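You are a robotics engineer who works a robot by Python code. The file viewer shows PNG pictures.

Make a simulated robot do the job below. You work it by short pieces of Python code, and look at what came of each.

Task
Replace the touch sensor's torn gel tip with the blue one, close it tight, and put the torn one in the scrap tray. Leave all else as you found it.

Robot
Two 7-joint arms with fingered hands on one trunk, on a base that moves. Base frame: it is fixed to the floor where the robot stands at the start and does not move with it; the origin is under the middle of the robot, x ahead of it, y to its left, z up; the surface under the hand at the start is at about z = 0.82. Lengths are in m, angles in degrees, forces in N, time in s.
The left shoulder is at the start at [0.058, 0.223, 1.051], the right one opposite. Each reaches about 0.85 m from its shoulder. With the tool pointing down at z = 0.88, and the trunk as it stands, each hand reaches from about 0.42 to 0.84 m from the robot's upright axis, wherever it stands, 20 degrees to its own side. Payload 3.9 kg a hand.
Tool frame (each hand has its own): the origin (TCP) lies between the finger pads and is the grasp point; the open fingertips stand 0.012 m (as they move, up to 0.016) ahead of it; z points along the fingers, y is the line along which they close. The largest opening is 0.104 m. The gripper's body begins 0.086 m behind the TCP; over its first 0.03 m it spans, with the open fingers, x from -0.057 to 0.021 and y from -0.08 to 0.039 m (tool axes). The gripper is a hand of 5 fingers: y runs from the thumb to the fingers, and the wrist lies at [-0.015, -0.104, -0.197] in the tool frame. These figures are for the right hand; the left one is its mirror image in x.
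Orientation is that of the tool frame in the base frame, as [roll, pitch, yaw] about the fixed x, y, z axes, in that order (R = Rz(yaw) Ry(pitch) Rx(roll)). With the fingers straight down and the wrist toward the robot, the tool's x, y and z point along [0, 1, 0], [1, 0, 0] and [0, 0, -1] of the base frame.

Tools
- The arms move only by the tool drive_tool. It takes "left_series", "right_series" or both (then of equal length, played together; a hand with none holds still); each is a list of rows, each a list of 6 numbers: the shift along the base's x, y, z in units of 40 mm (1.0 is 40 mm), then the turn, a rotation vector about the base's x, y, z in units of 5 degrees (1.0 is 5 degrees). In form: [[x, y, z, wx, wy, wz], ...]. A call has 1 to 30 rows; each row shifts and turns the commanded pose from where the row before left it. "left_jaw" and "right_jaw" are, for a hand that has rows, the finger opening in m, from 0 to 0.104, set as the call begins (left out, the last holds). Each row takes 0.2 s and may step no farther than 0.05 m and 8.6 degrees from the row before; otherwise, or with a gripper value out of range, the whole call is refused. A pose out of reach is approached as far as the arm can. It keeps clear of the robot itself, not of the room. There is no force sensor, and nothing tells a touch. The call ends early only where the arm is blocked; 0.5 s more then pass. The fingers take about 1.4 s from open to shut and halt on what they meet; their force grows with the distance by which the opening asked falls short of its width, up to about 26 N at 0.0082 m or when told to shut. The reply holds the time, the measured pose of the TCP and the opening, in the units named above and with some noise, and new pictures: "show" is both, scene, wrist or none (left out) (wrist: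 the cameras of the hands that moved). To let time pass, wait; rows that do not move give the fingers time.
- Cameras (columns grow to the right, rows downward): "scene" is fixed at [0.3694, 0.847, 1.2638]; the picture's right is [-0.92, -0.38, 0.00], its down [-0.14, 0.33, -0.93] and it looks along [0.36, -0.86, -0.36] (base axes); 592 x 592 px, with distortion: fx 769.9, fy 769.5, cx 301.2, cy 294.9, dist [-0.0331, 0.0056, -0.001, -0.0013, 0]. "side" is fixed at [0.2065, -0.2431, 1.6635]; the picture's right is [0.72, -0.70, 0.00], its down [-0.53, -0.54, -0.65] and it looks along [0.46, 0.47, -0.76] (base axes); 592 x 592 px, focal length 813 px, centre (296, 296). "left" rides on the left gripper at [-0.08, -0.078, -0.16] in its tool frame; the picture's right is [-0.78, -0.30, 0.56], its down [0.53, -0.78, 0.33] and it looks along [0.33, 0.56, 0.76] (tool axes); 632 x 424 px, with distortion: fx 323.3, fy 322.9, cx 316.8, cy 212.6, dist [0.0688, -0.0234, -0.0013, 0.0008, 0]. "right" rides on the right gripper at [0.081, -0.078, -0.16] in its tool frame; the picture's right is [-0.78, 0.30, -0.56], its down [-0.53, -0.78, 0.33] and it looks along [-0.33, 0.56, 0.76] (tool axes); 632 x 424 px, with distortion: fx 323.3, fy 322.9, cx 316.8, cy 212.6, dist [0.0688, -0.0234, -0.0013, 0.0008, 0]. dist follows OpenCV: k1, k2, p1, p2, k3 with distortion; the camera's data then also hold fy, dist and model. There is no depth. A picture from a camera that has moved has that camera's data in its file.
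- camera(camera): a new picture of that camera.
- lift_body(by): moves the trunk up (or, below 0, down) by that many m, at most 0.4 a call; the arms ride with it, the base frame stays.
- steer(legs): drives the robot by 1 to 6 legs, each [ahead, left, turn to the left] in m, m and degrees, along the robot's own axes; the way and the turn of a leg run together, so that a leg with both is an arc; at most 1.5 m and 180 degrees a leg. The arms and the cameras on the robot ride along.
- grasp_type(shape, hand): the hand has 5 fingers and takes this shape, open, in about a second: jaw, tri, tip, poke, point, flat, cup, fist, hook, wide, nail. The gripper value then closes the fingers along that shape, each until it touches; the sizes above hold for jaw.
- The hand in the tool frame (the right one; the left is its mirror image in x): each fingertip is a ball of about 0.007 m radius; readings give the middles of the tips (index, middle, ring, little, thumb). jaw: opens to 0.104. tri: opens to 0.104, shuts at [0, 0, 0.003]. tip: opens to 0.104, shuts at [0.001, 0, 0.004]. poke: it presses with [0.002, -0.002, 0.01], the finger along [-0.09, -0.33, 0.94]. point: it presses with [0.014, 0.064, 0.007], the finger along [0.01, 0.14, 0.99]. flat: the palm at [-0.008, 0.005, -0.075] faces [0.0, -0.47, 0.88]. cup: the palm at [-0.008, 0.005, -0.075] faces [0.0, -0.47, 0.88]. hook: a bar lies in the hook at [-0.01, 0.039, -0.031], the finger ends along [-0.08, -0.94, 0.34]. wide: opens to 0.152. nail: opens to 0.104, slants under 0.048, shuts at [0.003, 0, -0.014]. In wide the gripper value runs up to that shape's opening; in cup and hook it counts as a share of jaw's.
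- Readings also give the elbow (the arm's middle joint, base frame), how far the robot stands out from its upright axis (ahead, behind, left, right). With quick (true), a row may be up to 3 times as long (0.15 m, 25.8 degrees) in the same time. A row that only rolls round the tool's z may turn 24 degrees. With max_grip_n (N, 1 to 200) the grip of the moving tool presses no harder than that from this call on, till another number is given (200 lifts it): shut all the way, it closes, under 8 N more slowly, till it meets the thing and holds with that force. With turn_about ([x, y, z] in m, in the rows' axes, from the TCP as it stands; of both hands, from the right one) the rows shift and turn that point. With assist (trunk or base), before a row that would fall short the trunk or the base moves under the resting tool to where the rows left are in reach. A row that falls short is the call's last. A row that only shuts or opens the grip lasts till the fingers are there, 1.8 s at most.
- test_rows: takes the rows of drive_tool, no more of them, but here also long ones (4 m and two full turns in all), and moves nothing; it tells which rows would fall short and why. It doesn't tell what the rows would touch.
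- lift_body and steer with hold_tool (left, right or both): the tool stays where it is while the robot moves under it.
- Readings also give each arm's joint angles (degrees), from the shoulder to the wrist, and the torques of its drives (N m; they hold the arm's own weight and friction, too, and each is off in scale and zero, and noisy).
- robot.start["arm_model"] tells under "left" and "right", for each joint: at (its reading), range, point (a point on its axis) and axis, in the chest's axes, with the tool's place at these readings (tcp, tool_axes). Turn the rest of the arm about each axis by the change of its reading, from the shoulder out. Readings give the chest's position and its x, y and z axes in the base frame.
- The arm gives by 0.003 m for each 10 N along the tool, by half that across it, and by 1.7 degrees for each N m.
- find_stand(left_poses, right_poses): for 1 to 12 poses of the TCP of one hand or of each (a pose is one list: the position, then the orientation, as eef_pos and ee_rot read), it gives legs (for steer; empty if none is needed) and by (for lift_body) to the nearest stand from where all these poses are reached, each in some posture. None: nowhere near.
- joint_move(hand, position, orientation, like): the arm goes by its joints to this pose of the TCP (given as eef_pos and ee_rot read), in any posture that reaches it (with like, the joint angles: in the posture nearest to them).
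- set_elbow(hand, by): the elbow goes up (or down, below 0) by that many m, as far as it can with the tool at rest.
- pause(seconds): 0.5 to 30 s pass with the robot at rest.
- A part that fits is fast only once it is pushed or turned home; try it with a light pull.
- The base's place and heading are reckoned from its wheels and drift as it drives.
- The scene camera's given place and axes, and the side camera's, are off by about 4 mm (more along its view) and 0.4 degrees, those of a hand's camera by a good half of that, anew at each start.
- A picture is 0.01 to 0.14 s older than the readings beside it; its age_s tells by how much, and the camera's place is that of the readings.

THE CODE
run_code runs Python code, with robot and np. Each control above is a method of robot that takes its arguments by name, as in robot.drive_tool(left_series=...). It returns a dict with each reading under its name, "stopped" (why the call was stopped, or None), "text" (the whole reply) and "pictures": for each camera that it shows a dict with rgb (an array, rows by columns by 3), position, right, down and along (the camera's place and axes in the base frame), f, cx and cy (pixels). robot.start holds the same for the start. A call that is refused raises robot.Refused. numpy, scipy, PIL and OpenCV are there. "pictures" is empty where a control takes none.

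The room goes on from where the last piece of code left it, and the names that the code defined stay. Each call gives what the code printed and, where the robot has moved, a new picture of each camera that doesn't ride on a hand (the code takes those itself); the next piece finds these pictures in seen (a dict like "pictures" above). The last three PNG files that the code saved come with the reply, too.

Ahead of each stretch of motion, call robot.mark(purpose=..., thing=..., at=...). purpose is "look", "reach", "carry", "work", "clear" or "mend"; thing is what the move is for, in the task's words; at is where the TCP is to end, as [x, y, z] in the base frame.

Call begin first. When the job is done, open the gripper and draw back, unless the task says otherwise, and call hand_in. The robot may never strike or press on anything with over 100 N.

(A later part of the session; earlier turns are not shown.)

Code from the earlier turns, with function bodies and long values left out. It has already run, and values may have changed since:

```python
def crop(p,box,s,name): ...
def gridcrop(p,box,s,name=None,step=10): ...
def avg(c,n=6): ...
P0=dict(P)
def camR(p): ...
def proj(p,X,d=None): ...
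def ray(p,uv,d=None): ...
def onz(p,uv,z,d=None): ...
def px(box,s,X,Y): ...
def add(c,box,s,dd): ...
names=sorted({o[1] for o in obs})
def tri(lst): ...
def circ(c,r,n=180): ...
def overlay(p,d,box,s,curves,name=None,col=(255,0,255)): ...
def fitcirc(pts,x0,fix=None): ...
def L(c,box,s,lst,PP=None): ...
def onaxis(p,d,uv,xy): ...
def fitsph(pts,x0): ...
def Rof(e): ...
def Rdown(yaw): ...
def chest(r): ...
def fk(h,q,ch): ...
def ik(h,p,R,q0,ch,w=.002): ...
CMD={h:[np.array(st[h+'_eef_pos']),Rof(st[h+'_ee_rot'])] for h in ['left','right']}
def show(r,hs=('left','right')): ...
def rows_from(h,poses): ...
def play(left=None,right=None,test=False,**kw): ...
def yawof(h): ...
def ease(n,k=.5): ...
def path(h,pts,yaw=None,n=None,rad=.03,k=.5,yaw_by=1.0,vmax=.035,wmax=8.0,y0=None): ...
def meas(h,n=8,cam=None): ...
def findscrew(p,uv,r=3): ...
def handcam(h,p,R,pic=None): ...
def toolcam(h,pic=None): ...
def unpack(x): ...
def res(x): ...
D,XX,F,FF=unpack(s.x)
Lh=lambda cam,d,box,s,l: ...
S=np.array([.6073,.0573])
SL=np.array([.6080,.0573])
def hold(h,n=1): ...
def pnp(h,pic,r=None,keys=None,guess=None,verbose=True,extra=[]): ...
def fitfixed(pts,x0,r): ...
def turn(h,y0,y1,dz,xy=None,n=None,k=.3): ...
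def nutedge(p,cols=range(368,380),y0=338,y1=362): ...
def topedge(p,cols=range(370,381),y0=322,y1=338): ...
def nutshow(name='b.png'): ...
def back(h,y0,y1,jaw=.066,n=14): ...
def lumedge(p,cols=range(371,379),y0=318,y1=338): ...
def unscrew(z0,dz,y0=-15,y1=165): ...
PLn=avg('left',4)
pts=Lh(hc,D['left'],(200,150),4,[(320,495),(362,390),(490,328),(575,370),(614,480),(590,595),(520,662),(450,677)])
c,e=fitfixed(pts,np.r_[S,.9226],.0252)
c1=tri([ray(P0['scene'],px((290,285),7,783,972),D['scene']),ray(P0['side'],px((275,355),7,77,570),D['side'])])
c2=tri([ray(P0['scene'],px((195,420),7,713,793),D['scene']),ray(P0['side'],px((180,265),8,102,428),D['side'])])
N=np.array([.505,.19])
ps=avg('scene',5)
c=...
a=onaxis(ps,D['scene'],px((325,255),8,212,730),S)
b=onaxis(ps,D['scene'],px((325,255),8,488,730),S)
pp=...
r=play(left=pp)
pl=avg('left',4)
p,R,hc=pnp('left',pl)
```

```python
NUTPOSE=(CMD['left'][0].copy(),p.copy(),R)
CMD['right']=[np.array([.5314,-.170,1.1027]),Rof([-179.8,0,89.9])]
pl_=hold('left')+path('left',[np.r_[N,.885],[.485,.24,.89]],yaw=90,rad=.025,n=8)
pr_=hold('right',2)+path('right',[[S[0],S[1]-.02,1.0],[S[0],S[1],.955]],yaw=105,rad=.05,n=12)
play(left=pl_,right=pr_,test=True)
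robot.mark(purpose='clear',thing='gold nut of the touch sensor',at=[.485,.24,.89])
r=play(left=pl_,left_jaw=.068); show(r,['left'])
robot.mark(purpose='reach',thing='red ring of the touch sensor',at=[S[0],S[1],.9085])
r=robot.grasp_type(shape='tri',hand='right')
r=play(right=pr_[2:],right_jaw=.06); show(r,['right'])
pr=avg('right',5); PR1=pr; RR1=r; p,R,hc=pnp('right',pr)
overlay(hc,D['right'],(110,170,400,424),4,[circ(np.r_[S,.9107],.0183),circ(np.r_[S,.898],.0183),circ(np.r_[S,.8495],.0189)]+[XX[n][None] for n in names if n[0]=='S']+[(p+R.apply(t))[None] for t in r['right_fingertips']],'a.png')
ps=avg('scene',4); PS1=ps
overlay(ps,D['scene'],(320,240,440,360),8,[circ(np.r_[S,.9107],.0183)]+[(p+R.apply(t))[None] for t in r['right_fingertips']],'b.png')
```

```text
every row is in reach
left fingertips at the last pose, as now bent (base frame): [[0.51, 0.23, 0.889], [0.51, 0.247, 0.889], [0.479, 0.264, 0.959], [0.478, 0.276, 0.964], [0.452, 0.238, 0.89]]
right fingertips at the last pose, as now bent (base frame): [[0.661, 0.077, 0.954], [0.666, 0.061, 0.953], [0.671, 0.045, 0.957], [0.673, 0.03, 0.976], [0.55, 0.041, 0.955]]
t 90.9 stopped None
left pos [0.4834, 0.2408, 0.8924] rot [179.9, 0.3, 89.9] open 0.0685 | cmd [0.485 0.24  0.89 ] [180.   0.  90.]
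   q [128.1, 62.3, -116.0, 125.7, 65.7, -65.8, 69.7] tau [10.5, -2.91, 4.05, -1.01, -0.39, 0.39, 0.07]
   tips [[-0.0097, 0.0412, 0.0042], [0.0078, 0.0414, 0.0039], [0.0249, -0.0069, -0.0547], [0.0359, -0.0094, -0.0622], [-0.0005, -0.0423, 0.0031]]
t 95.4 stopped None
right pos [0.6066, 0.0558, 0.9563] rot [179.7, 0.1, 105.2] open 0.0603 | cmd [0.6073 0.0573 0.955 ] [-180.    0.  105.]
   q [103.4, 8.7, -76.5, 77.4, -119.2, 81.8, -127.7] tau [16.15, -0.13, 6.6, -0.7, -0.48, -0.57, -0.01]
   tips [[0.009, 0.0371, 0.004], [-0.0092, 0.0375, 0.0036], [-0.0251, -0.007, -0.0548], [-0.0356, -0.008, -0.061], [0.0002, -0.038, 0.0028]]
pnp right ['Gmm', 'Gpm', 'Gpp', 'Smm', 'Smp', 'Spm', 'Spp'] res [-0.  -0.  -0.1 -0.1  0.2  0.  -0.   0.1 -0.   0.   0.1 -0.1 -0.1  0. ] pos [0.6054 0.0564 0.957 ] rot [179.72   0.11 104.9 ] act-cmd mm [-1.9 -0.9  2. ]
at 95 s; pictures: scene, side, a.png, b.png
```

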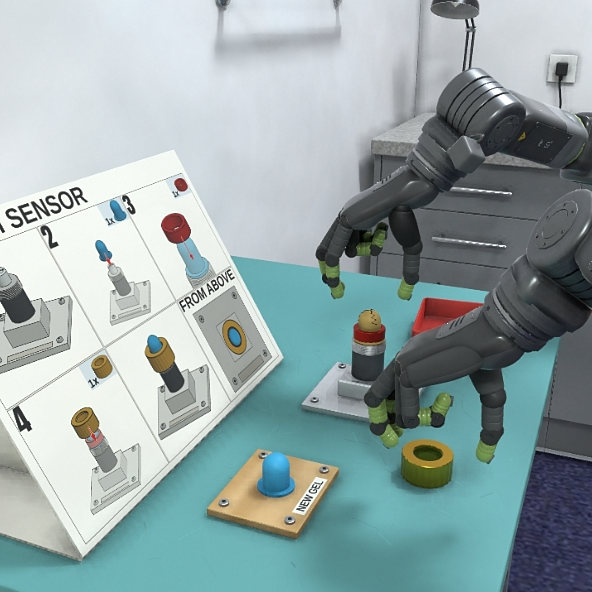

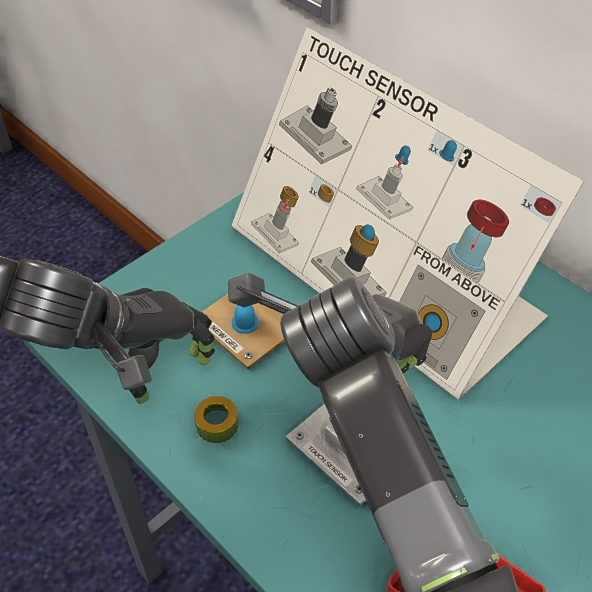

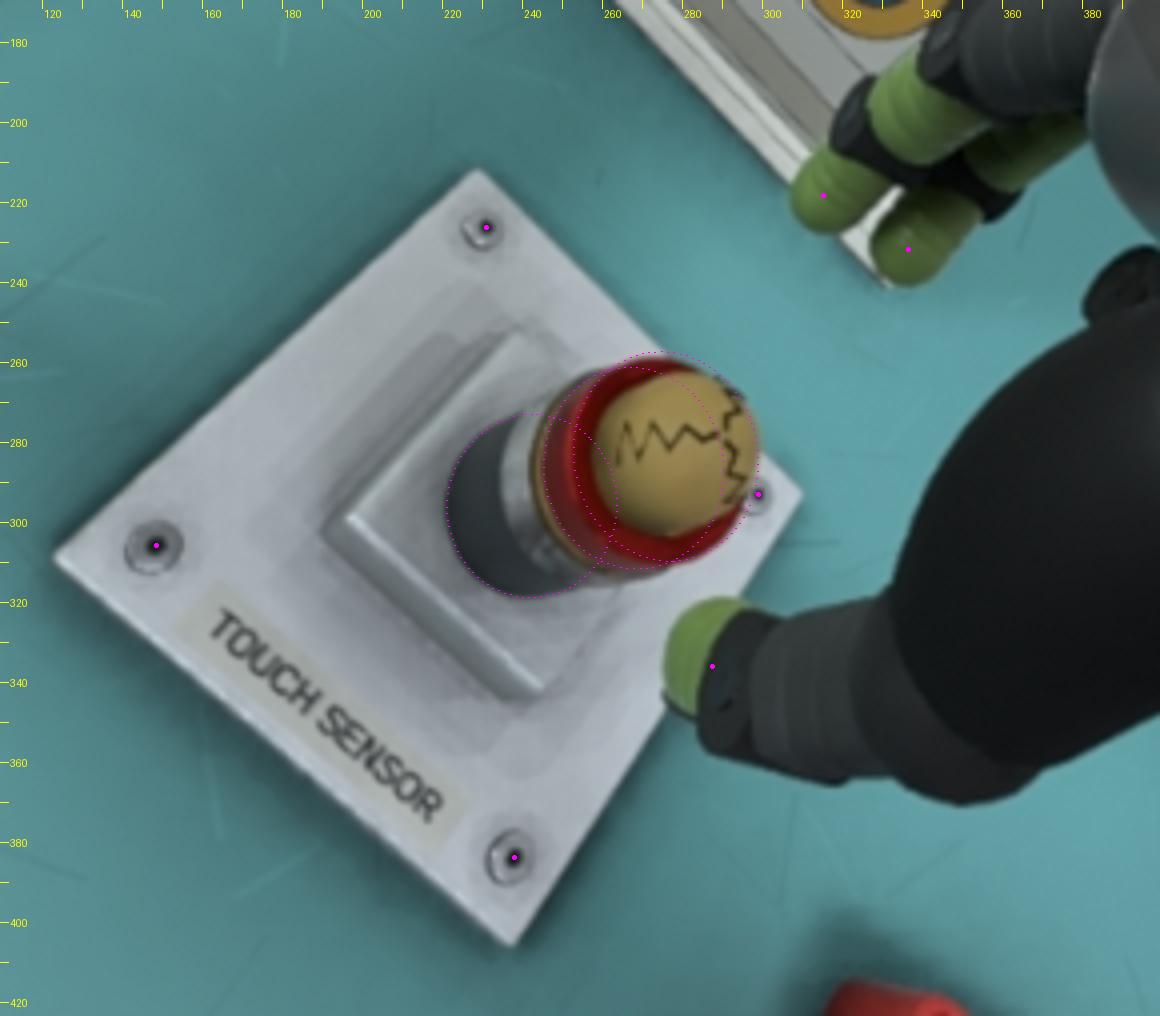

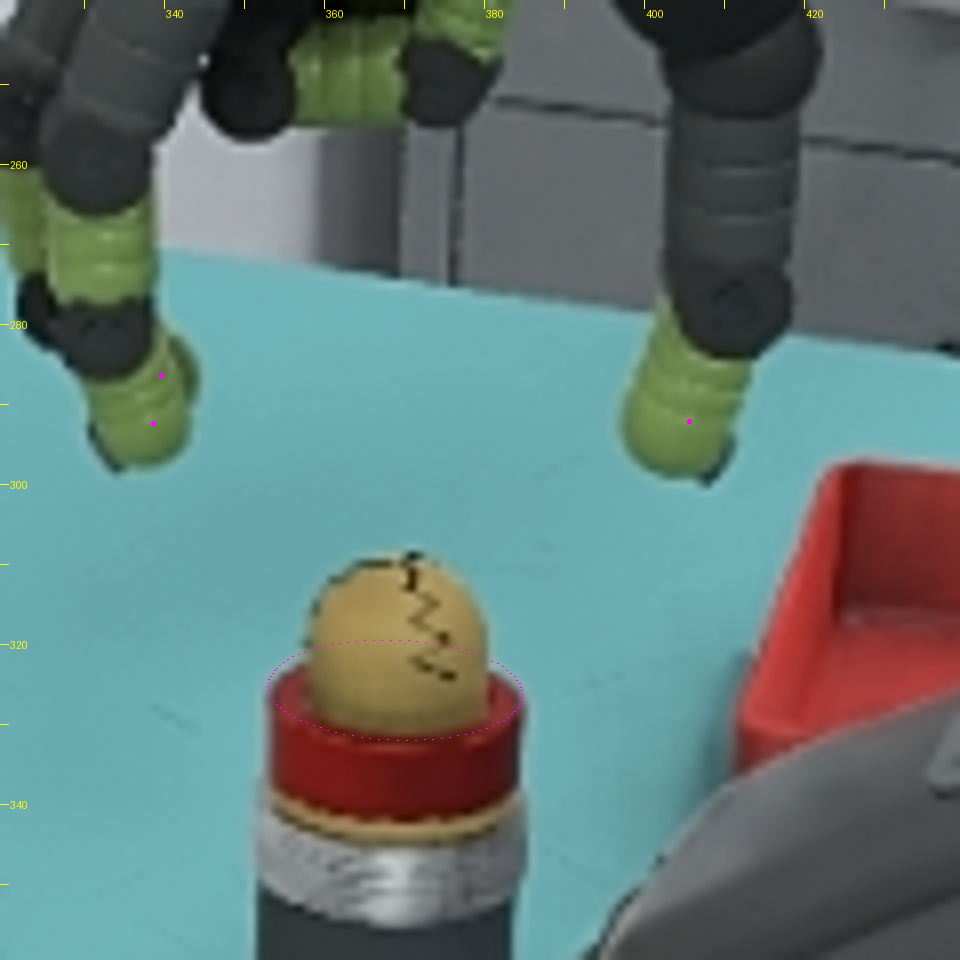

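```python
SR=np.array([.6079,.0580])
robot.mark(purpose='reach',thing='red ring of the touch sensor',at=[SR[0],SR[1],.907])
r=play(right=path('right',[np.r_[SR,.905]],n=5),right_jaw=.052); show(r,['right'])
p,R,hc=pnp('right',avg('right',3),keys=['Smm','Smp','Spp'])
ps=avg('scene',4)
overlay(ps,D['scene'],(320,280,420,380),9,[circ(np.r_[S,.9085],.0183)]+[(p+R.apply(t))[None] for t in r['right_fingertips']],'b.png')
```

```text
t 96.8 stopped None
right pos [0.6067, 0.0568, 0.908] rot [179.7, 0.2, 105.1] open 0.0523 | cmd [0.6079 0.058  0.905 ] [180.   0. 105.]
   q [99.1, 9.7, -79.6, 79.7, -122.9, 78.1, -125.0] tau [16.07, -0.37, 6.66, -0.11, -0.63, -0.55, 0.08]
   tips [[0.0093, 0.0333, 0.0035], [-0.0094, 0.0335, 0.0045], [-0.0251, -0.007, -0.0548], [-0.0358, -0.0097, -0.0617], [-0.0002, -0.0342, 0.0027]]
pnp right ['Smm', 'Smp', 'Spp'] res [-0.1  0.2  0.2 -0.2 -0.1  0.1] pos [0.6059 0.0568 0.9065] rot [179.77   0.17 104.86] act-cmd mm [-2.  -1.2  1.5]
at 97 s; pictures: scene, side, b.png
```

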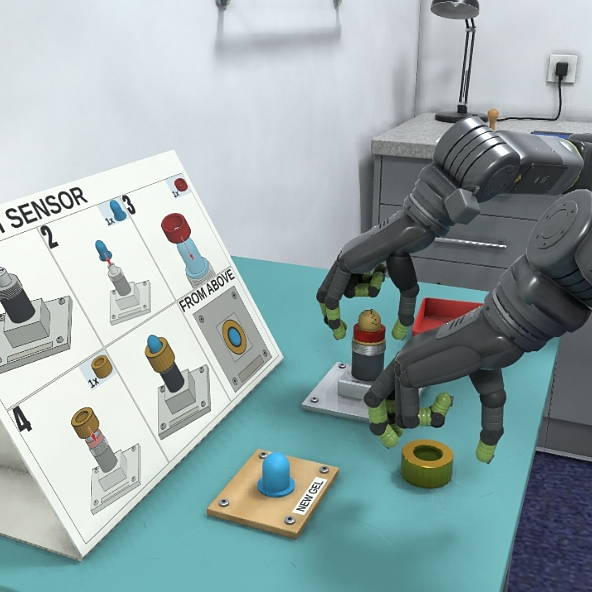

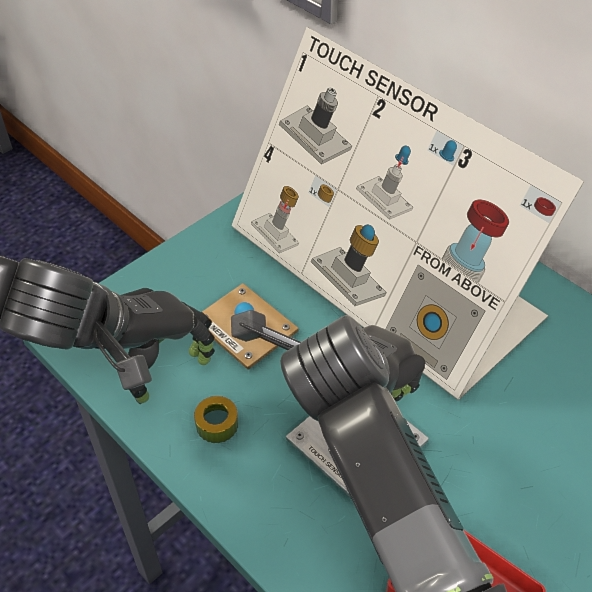

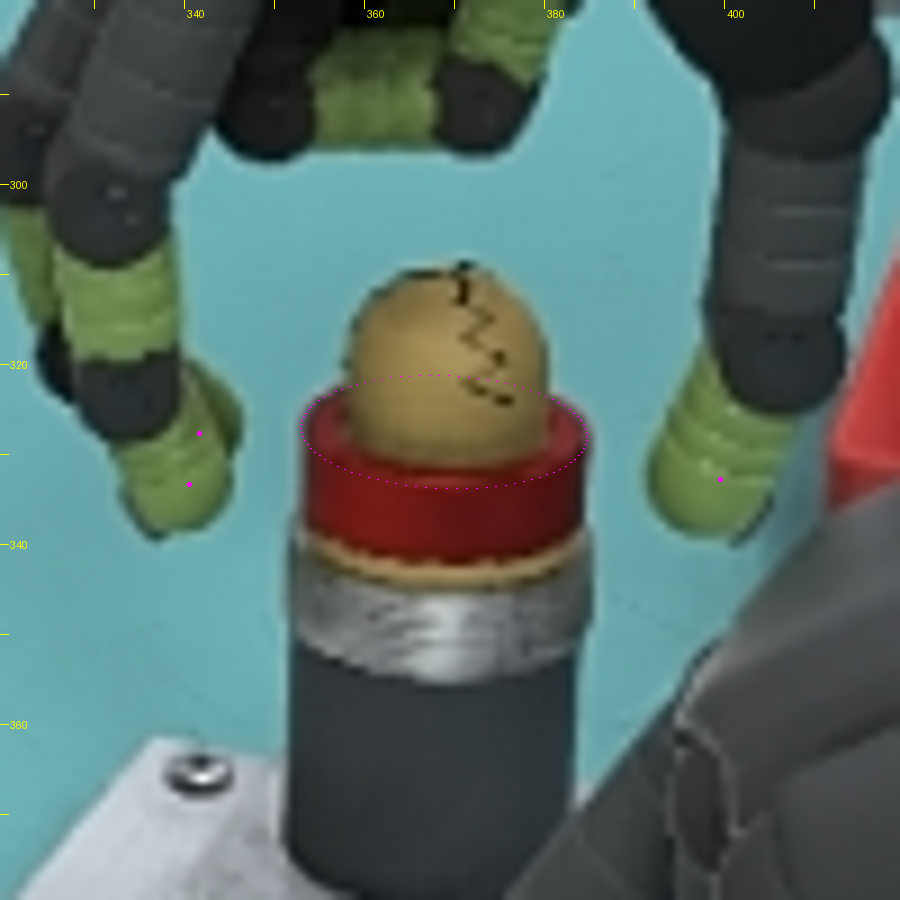

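```python
r=play(right=hold('right'),right_jaw=0.,max_grip_n=10); show(r,['right'])
pr=avg('right',4); PR2=pr; p,R,hc=pnp('right',pr,keys=['Smm','Smp','Spp']); RINGPOSE=(CMD['right'][0].copy(),p,R)
gridcrop(pr,(220,190,380,350),6,'a.png')
ps=avg('scene',4); PS2=ps
gridcrop(ps,(320,280,420,380),9,'b.png')
```

```text
t 98.6 stopped None
right pos [0.6071, 0.0572, 0.9079] rot [179.7, 0.2, 105.1] open 0.0298 | cmd [0.6079 0.058  0.905 ] [180.   0. 105.]
   q [99.1, 9.6, -79.6, 79.5, -122.9, 78.1, -125.0] tau [16.38, -1.06, 6.78, -0.42, -0.48, -0.41, 0.04]
   tips [[0.0086, 0.0213, 0.0046], [-0.0085, 0.0196, 0.0036], [-0.025, -0.0068, -0.0598], [-0.0359, -0.0082, -0.0659], [-0.0007, -0.0248, 0.0029]]
pnp right ['Smm', 'Smp', 'Spp'] res [ 0.  -0.1 -0.2 -0.   0.2  0.2] pos [0.6058 0.0576 0.9068] rot [179.7    0.2  105.02] act-cmd mm [-2.1 -0.4  1.8]
at 99 s; pictures: scene, side, a.png, b.png
```

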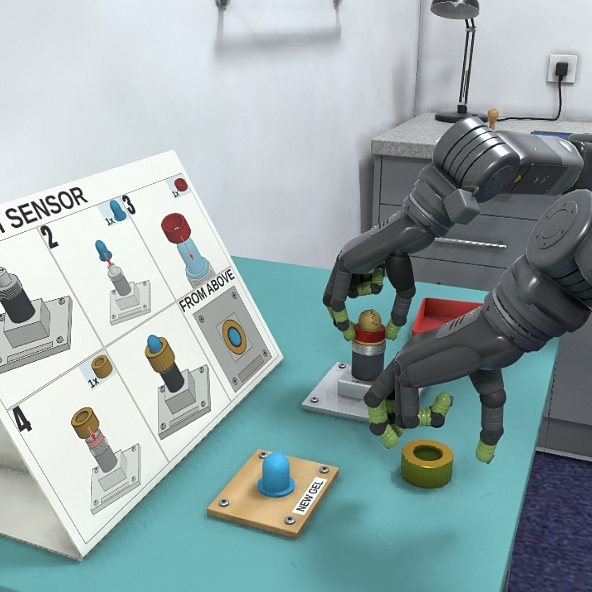

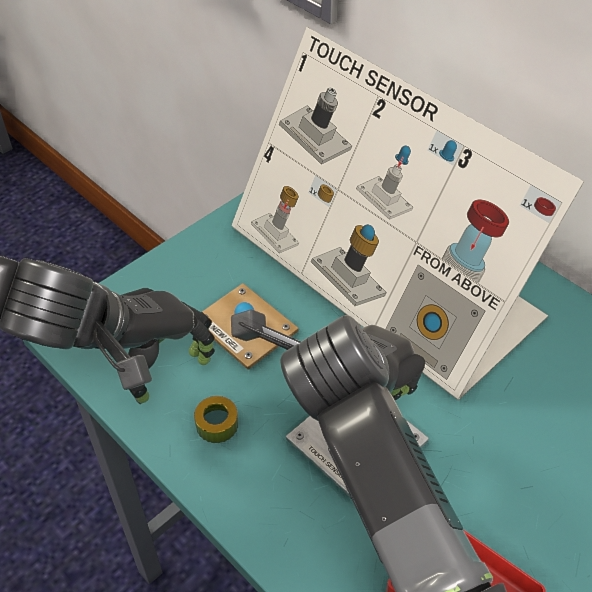

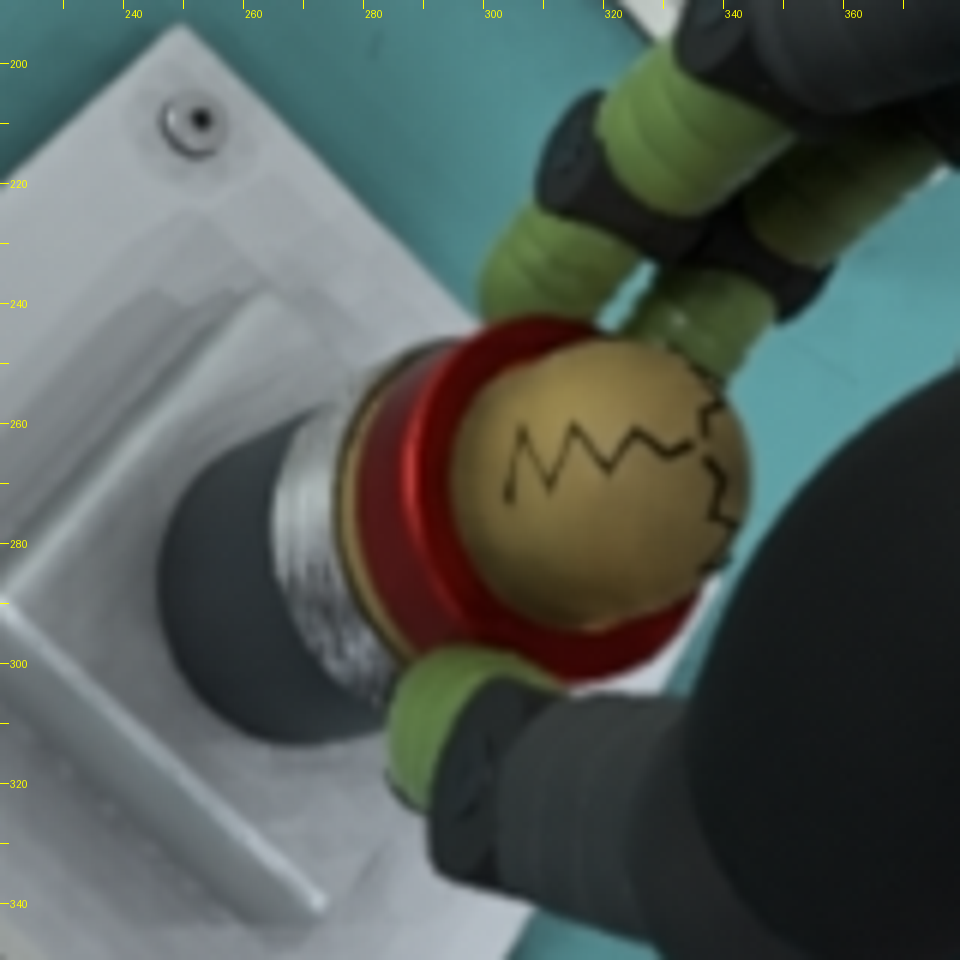

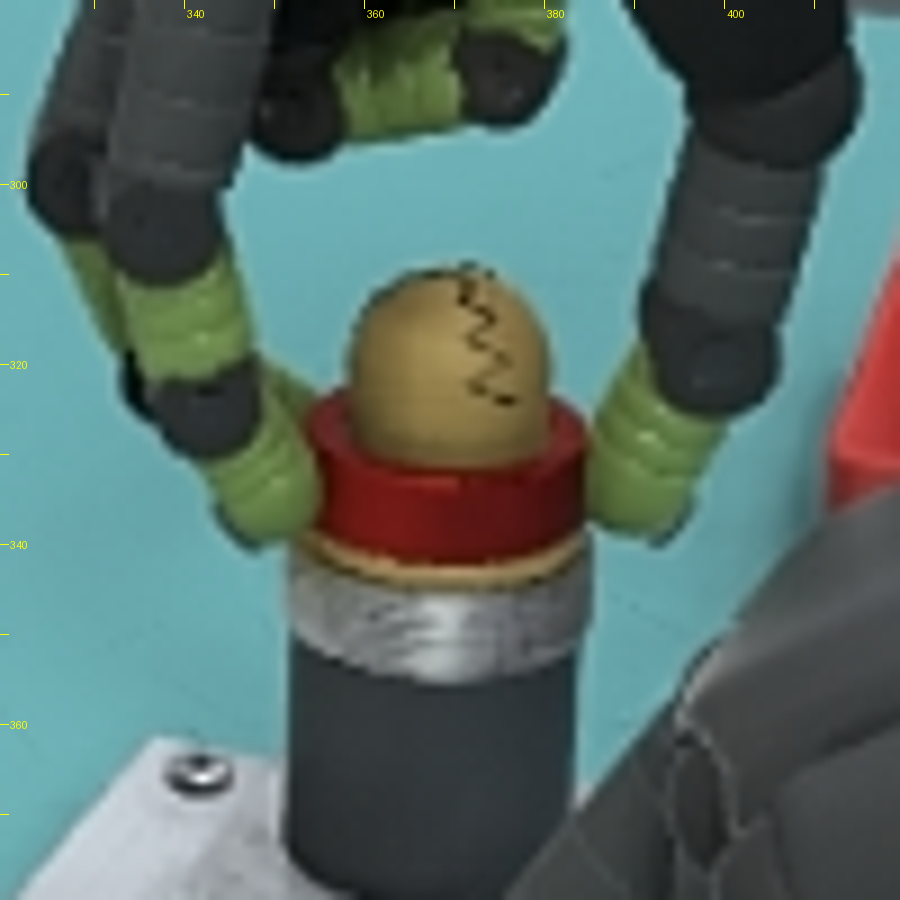

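```python
robot.mark(purpose='carry',thing='red ring of the touch sensor',at=[.56,-.33,1.0])
r=play(right=path('right',[np.r_[SR+[.0003,0],.919]],n=4)); show(r,['right'])
pr=avg('right',4); p,R,hc=pnp('right',pr,keys=['Smm','Smp','Spp'])
gridcrop(pr,(220,190,380,350),6,'a.png')
gridcrop(avg('scene',4),(320,280,420,380),9,'b.png')
```

```text
t 99.9 stopped None
right pos [0.6082, 0.0578, 0.9219] rot [179.7, 0.2, 105.1] open 0.0292 | cmd [0.6082 0.058  0.919 ] [180.   0. 105.]
   q [100.5, 9.4, -78.8, 78.9, -121.6, 79.0, -125.8] tau [16.83, -1.14, 6.92, -0.6, -0.48, -0.38, 0.01]
   tips [[0.0086, 0.0213, 0.0046], [-0.0085, 0.0196, 0.0036], [-0.0243, -0.0044, -0.0661], [-0.0367, -0.0062, -0.0695], [0.0011, -0.0249, 0.0037]]
pnp right ['Smm', 'Smp', 'Spp'] res [-0.1  0.1  0.1 -0.1 -0.1  0. ] pos [0.6066 0.057  0.9213] rot [179.75   0.19 104.94] act-cmd mm [-1.6 -1.   2.3]
at 100 s; pictures: scene, side, a.png, b.png
```

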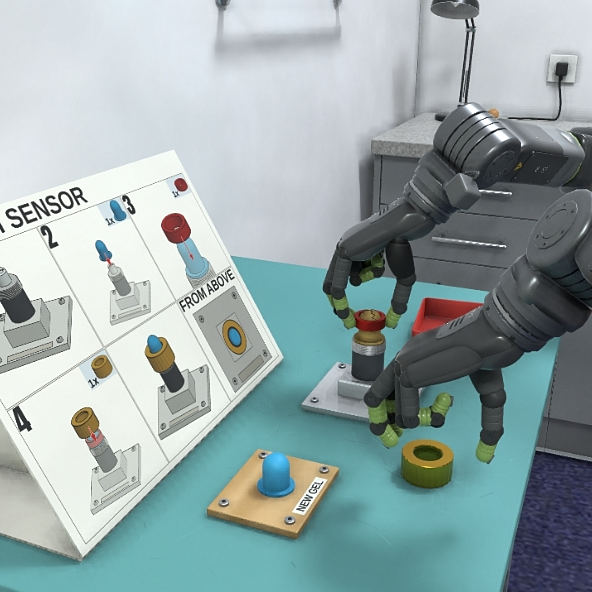

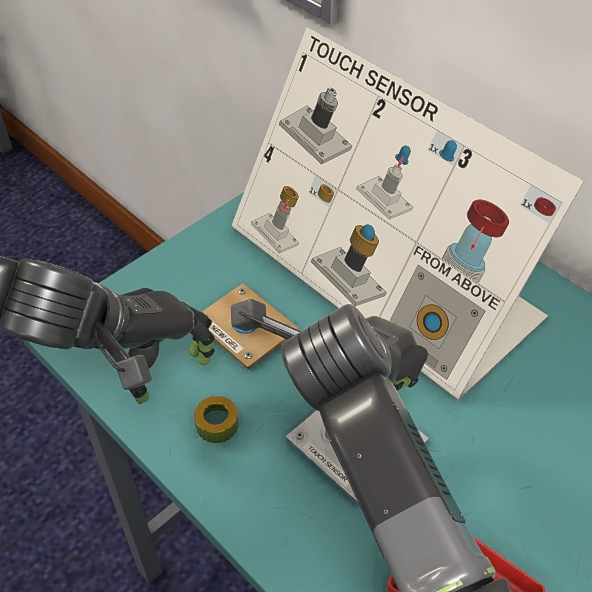

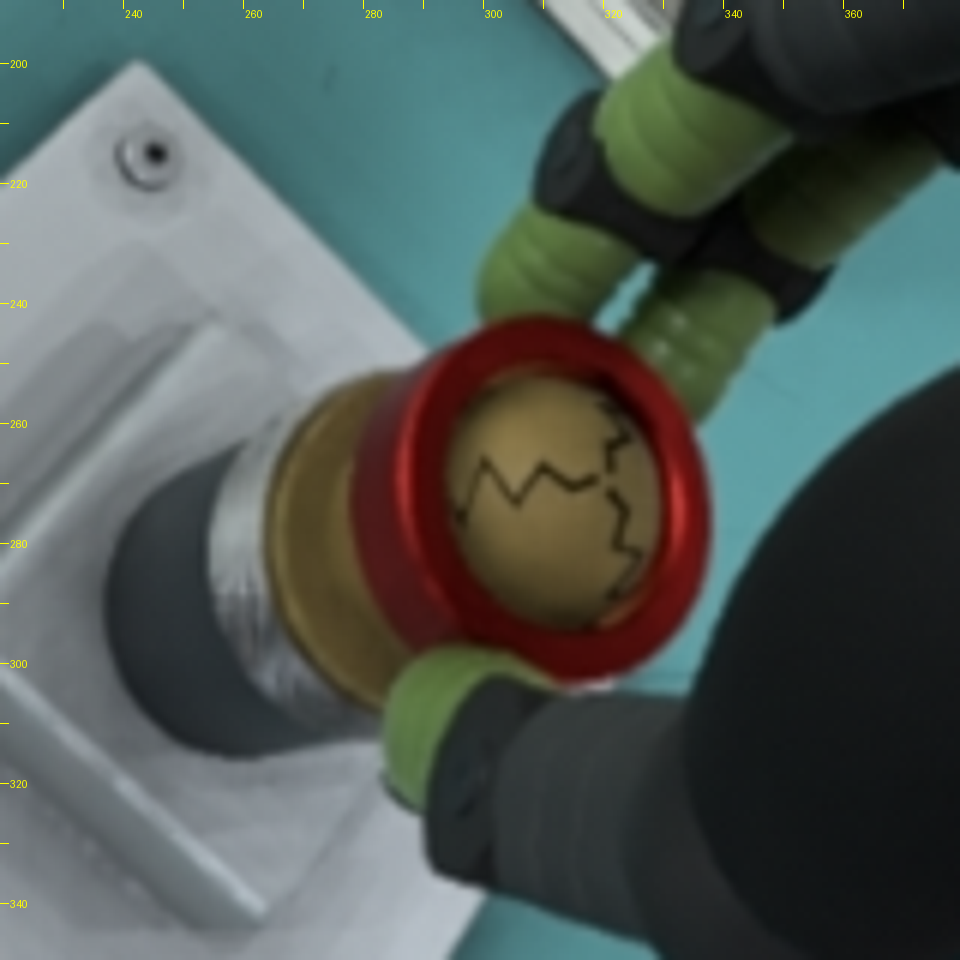

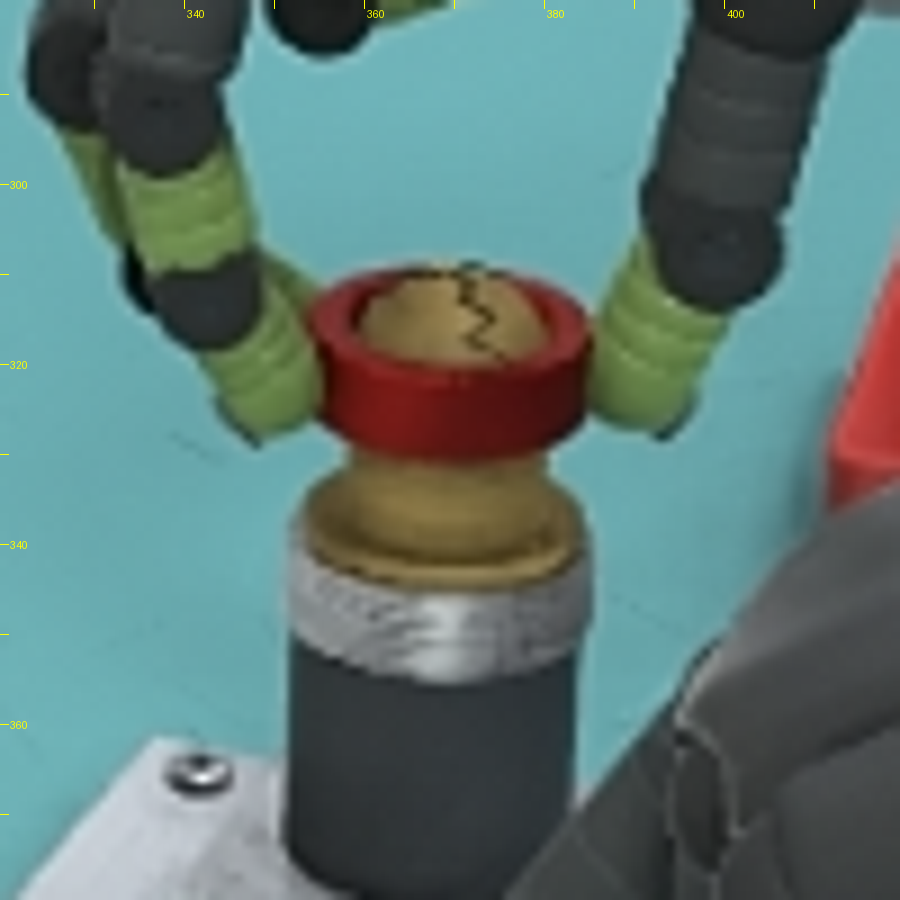

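```python
RW=np.array([.62,-.30,.96])
pr_=path('right',[np.r_[SR+[.0003,0],.985],RW],yaw=95,rad=.03,vmax=.035,k=.8)
play(right=pr_,test=True)
robot.mark(purpose='carry',thing='red ring of the touch sensor',at=list(RW))
r=play(right=pr_); show(r,['right'])
PR3=avg('right',4); gridcrop(PR3,(220,190,380,350),5,'c.png')
YG=75
SG=np.array([.6086,.0575])
pl_=path('left',[[.53,.17,.965],[SG[0],SG[1],.975],[SG[0],SG[1],.955]],yaw=YG,rad=.05,vmax=.03)
play(left=pl_,test=True)
robot.mark(purpose='reach',thing='torn gel tip',at=[S[0],S[1],.912])
r=play(left=pl_,left_jaw=.046); show(r,['left'])
pl=avg('left',4); p,R,hc=pnp('left',pl,keys=['Spm','Smm','Spp','Smp'])
overlay(hc,D['left'],(260,180,520,424),4,[circ(np.r_[S,.897],.0183),circ(np.r_[S,.8495],.0189)]+[XX[n][None] for n in names if n[0]=='S']+[(p+R.apply(t))[None] for t in r['left_fingertips']],'a.png')
PSgel0=avg('scene',5)
overlay(PSgel0,D['scene'],(320,260,420,370),9,[circ(np.r_[S,.897],.0183)]+[(p+R.apply(t))[None] for t in r['left_fingertips']],'b.png')
```

```text
every row is in reach
right fingertips at the last pose, as now bent (base frame): [[0.639, -0.29, 0.958], [0.64, -0.307, 0.958], [0.617, -0.326, 1.028], [0.616, -0.338, 1.032], [0.594, -0.302, 0.959]]
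t 104.5 stopped None
right pos [0.6194, -0.2995, 0.9614] rot [-179.9, 0.3, 95.0] open 0.0292 | cmd [ 0.62 -0.3   0.96] [180.   0.  95.]
   q [98.3, 52.5, -69.5, 88.2, -109.6, 77.3, -150.9] tau [14.05, -1.1, 6.89, -0.36, -0.35, -0.64, 0.07]
   tips [[0.0086, 0.0213, 0.0046], [-0.0086, 0.0195, 0.0037], [-0.0243, -0.0044, -0.0661], [-0.0367, -0.0062, -0.0695], [0.0007, -0.0237, 0.003]]
every row is in reach
left fingertips at the last pose, as now bent (base frame): [[0.644, 0.038, 0.955], [0.648, 0.054, 0.955], [0.606, 0.083, 1.013], [0.607, 0.094, 1.021], [0.566, 0.068, 0.955]]
t 107.1 stopped None
left pos [0.6065, 0.0559, 0.9607] rot [-179.8, -0.1, 75.2] open 0.0457 | cmd [0.6086 0.0575 0.955 ] [180.   0.  75.]
   q [124.5, 25.5, -106.7, 88.7, 83.7, -60.6, 52.9] tau [16.9, 0.05, 4.5, -2.04, -0.29, 0.64, 0.09]
   tips [[-0.0087, 0.0302, 0.0038], [0.0086, 0.0293, 0.0036], [0.0244, -0.0077, -0.0567], [0.0368, -0.0092, -0.0618], [0.0, -0.0309, 0.0026]]
pnp left ['Spm', 'Smm', 'Spp', 'Smp'] res [-0.2  0.3  0.2 -0.1  0.1  0.  -0.1 -0.1] pos [0.6077 0.0555 0.9595] rot [-179.81   -0.09   75.27] act-cmd mm [-0.9 -2.   4.5]
at 107 s; pictures: scene, side, c.png, a.png, b.png
```

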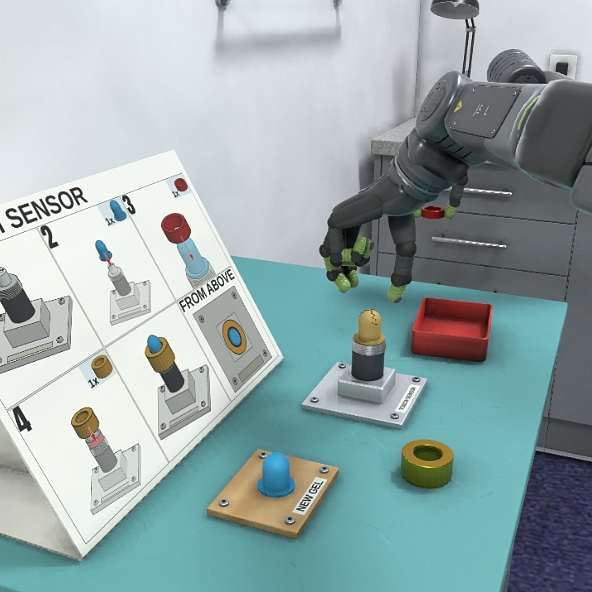

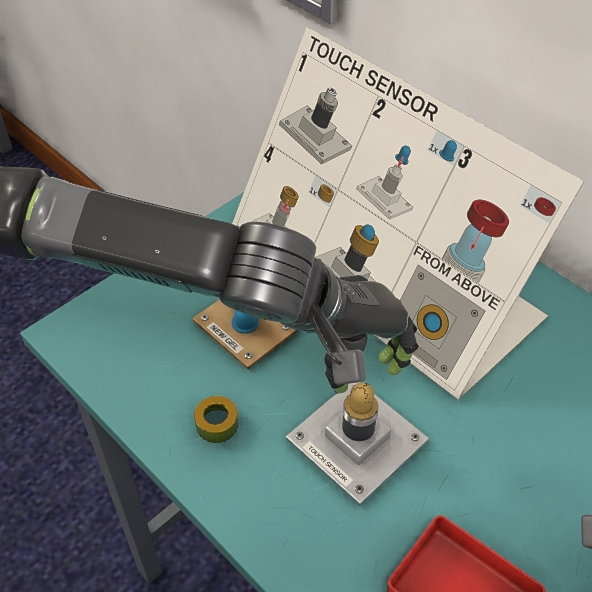

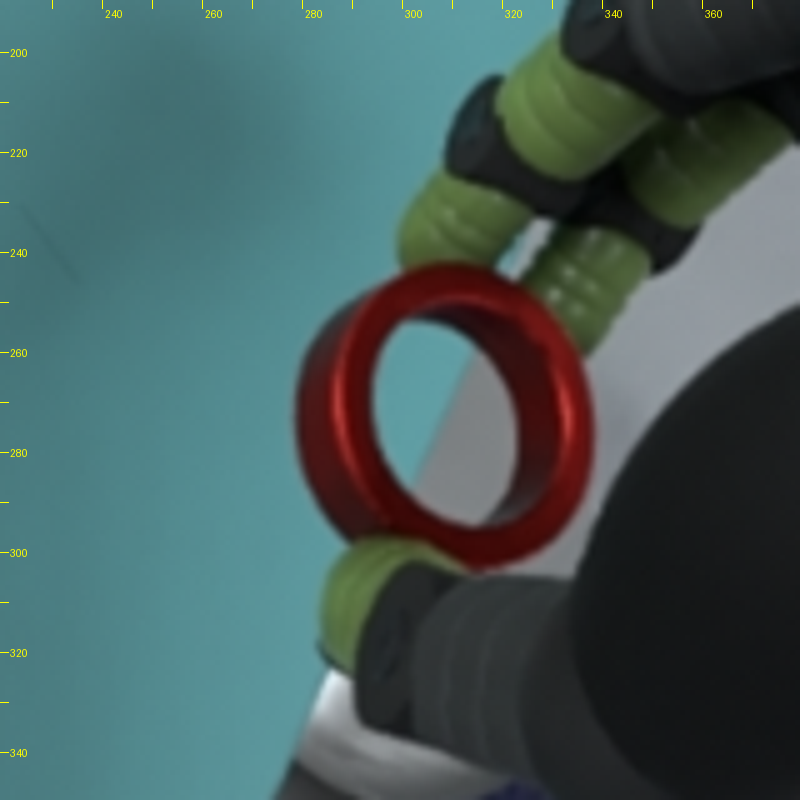

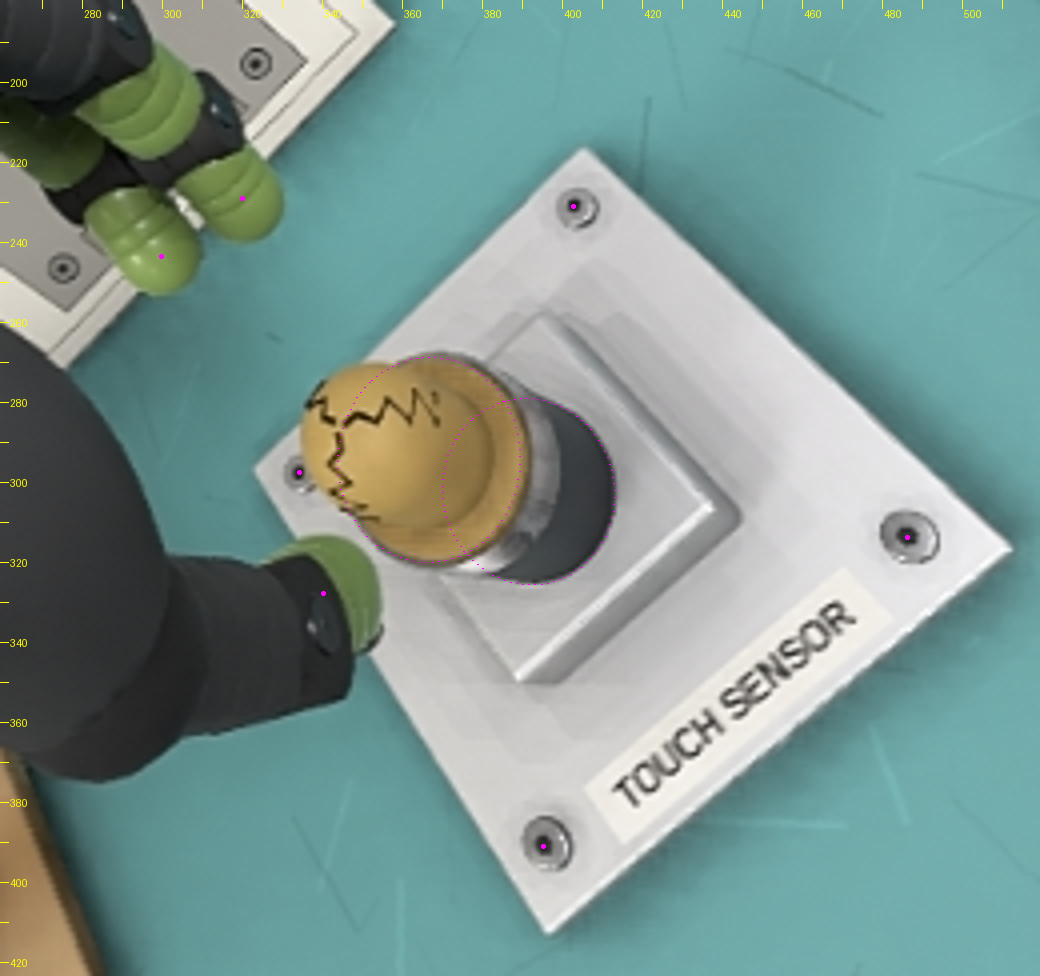

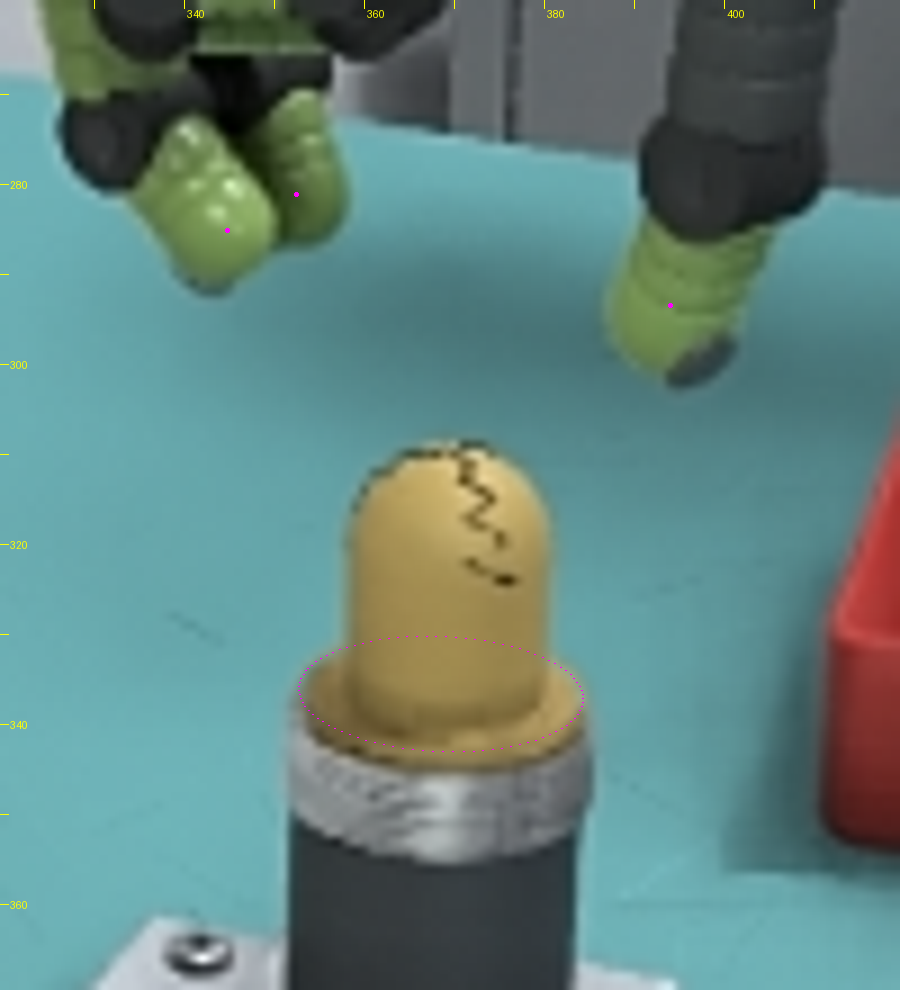

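```python
SG=np.array([.6082,.0587])
robot.mark(purpose='reach',thing='torn gel tip',at=[S[0],S[1],.912])
r=play(left=path('left',[np.r_[SG,.909]],n=5,k=.8)); show(r,['left'])
p,R,hc=pnp('left',avg('left',3),keys=['Spm','Smm','Smp'])
r=play(left=hold('left'),left_jaw=0.,max_grip_n=8); show(r,['left'])
PLgel=avg('left',5); p,R,hc=pnp('left',PLgel,keys=['Spm','Smm','Smp']); GELPOSE=(CMD['left'][0].copy(),p,R)
gridcrop(PLgel,(260,190,420,350),6,'a.png')
gridcrop(avg('scene',4),(320,280,420,380),9,'b.png')
```

```text
t 108.7 stopped None
left pos [0.6042, 0.0575, 0.9124] rot [-179.9, -0.2, 75.2] open 0.0457 | cmd [0.6082 0.0587 0.909 ] [180.   0.  75.]
   q [120.0, 26.2, -109.4, 91.4, 77.5, -56.7, 57.6] tau [16.78, -0.16, 4.73, -2.17, -0.13, 0.71, -0.01]
   tips [[-0.0087, 0.0302, 0.0038], [0.0086, 0.0293, 0.0036], [0.0244, -0.0077, -0.0567], [0.0368, -0.0092, -0.0618], [0.0, -0.0309, 0.0026]]
pnp left ['Spm', 'Smm', 'Smp'] res [ 0.2  0.1 -0.2 -0.2  0.   0.1] pos [0.6062 0.0582 0.9104] rot [-179.86   -0.21   75.34] act-cmd mm [-2.  -0.5  1.4]
t 110.2 stopped None
left pos [0.6044, 0.0572, 0.9124] rot [-179.9, -0.1, 75.2] open 0.0188 | cmd [0.6082 0.0587 0.909 ] [180.   0.  75.]
   q [120.0, 26.2, -109.4, 91.4, 77.5, -56.7, 57.5] tau [17.42, 0.5, 4.37, -1.74, -0.2, 0.57, 0.1]
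   tips [[-0.0089, 0.0172, 0.0038], [0.0093, 0.0164, 0.0037], [0.0244, -0.0077, -0.0567], [0.0363, -0.0081, -0.0622], [-0.0012, -0.0181, 0.0027]]
pnp left ['Spm', 'Smm', 'Smp'] res [ 0.2  0.1 -0.2 -0.2  0.1  0.1] pos [0.6066 0.0579 0.9107] rot [-179.86   -0.11   75.32] act-cmd mm [-1.6 -0.8  1.7]
at 110 s; pictures: scene, side, a.png, b.png
```

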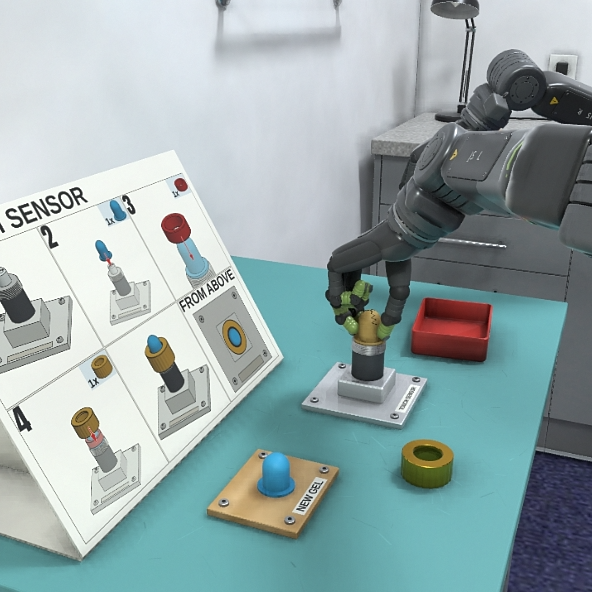

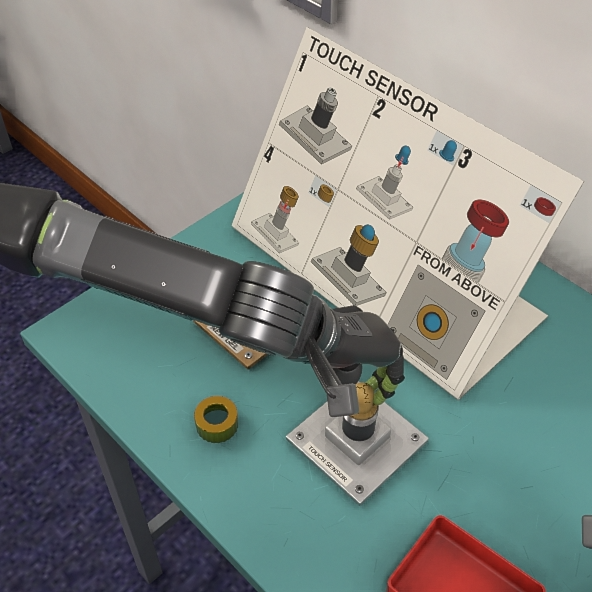

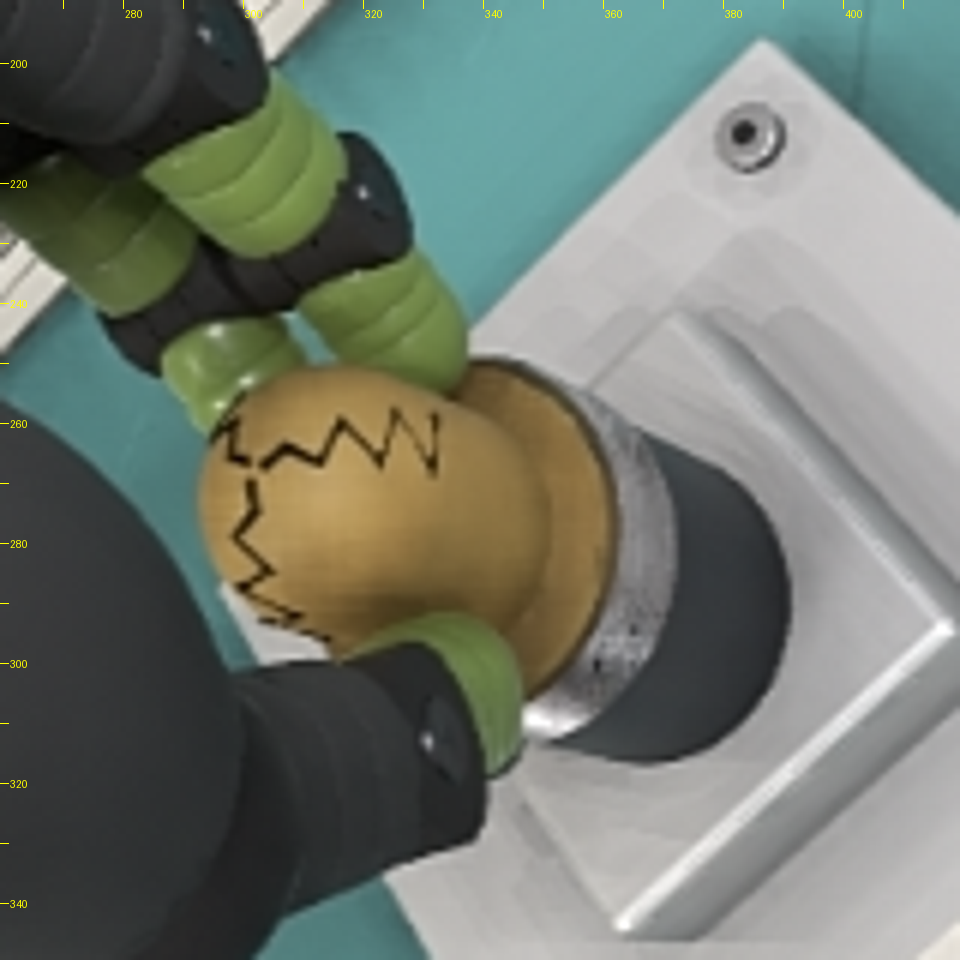

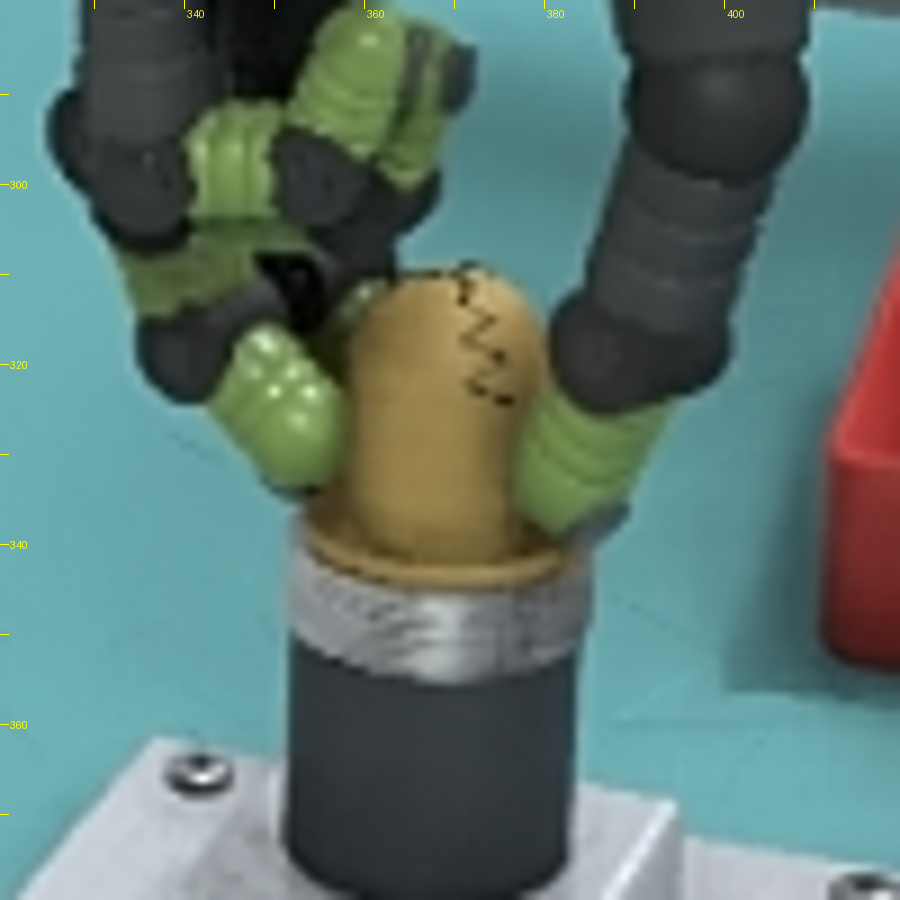

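```python
TR=np.array([.546,-.146])
robot.mark(purpose='carry',thing='torn gel tip',at=[TR[0],TR[1],.842])
r=play(left=path('left',[np.r_[SG,.955]],n=7,k=.8)); show(r,['left'])
PLup=avg('left',5); p,R,hc=pnp('left',PLup,keys=['Spm','Smm','Smp']); GELUP=(CMD['left'][0].copy(),p,R)
gridcrop(PLup,(270,200,440,360),6,'a.png')
PSup=avg('scene',5); gridcrop(PSup,(320,255,420,370),9,'b.png')
gridcrop(avg('side',4),(320,350,410,450),9,'c.png')
```

```text
t 112.1 stopped None
left pos [0.6057, 0.0576, 0.9586] rot [-180.0, -0.1, 75.3] open 0.0169 | cmd [0.6082 0.0587 0.955 ] [180.   0.  75.]
   q [124.4, 25.9, -107.1, 89.2, 83.5, -60.2, 53.2] tau [16.65, -0.17, 4.48, -2.78, -0.19, 0.66, 0.03]
   tips [[-0.0089, 0.0172, 0.0038], [0.0082, 0.017, 0.0046], [0.0246, -0.0038, -0.0665], [0.0372, -0.0052, -0.0714], [0.0, -0.0163, 0.0032]]
pnp left ['Spm', 'Smm', 'Smp'] res [-0.1  0.2  0.3  0.  -0.1 -0.2] pos [0.6063 0.0572 0.9581] rot [179.98  -0.12  75.24] act-cmd mm [-1.9 -1.5  3.1]
at 112 s; pictures: scene, side, a.png, b.png, c.png
```

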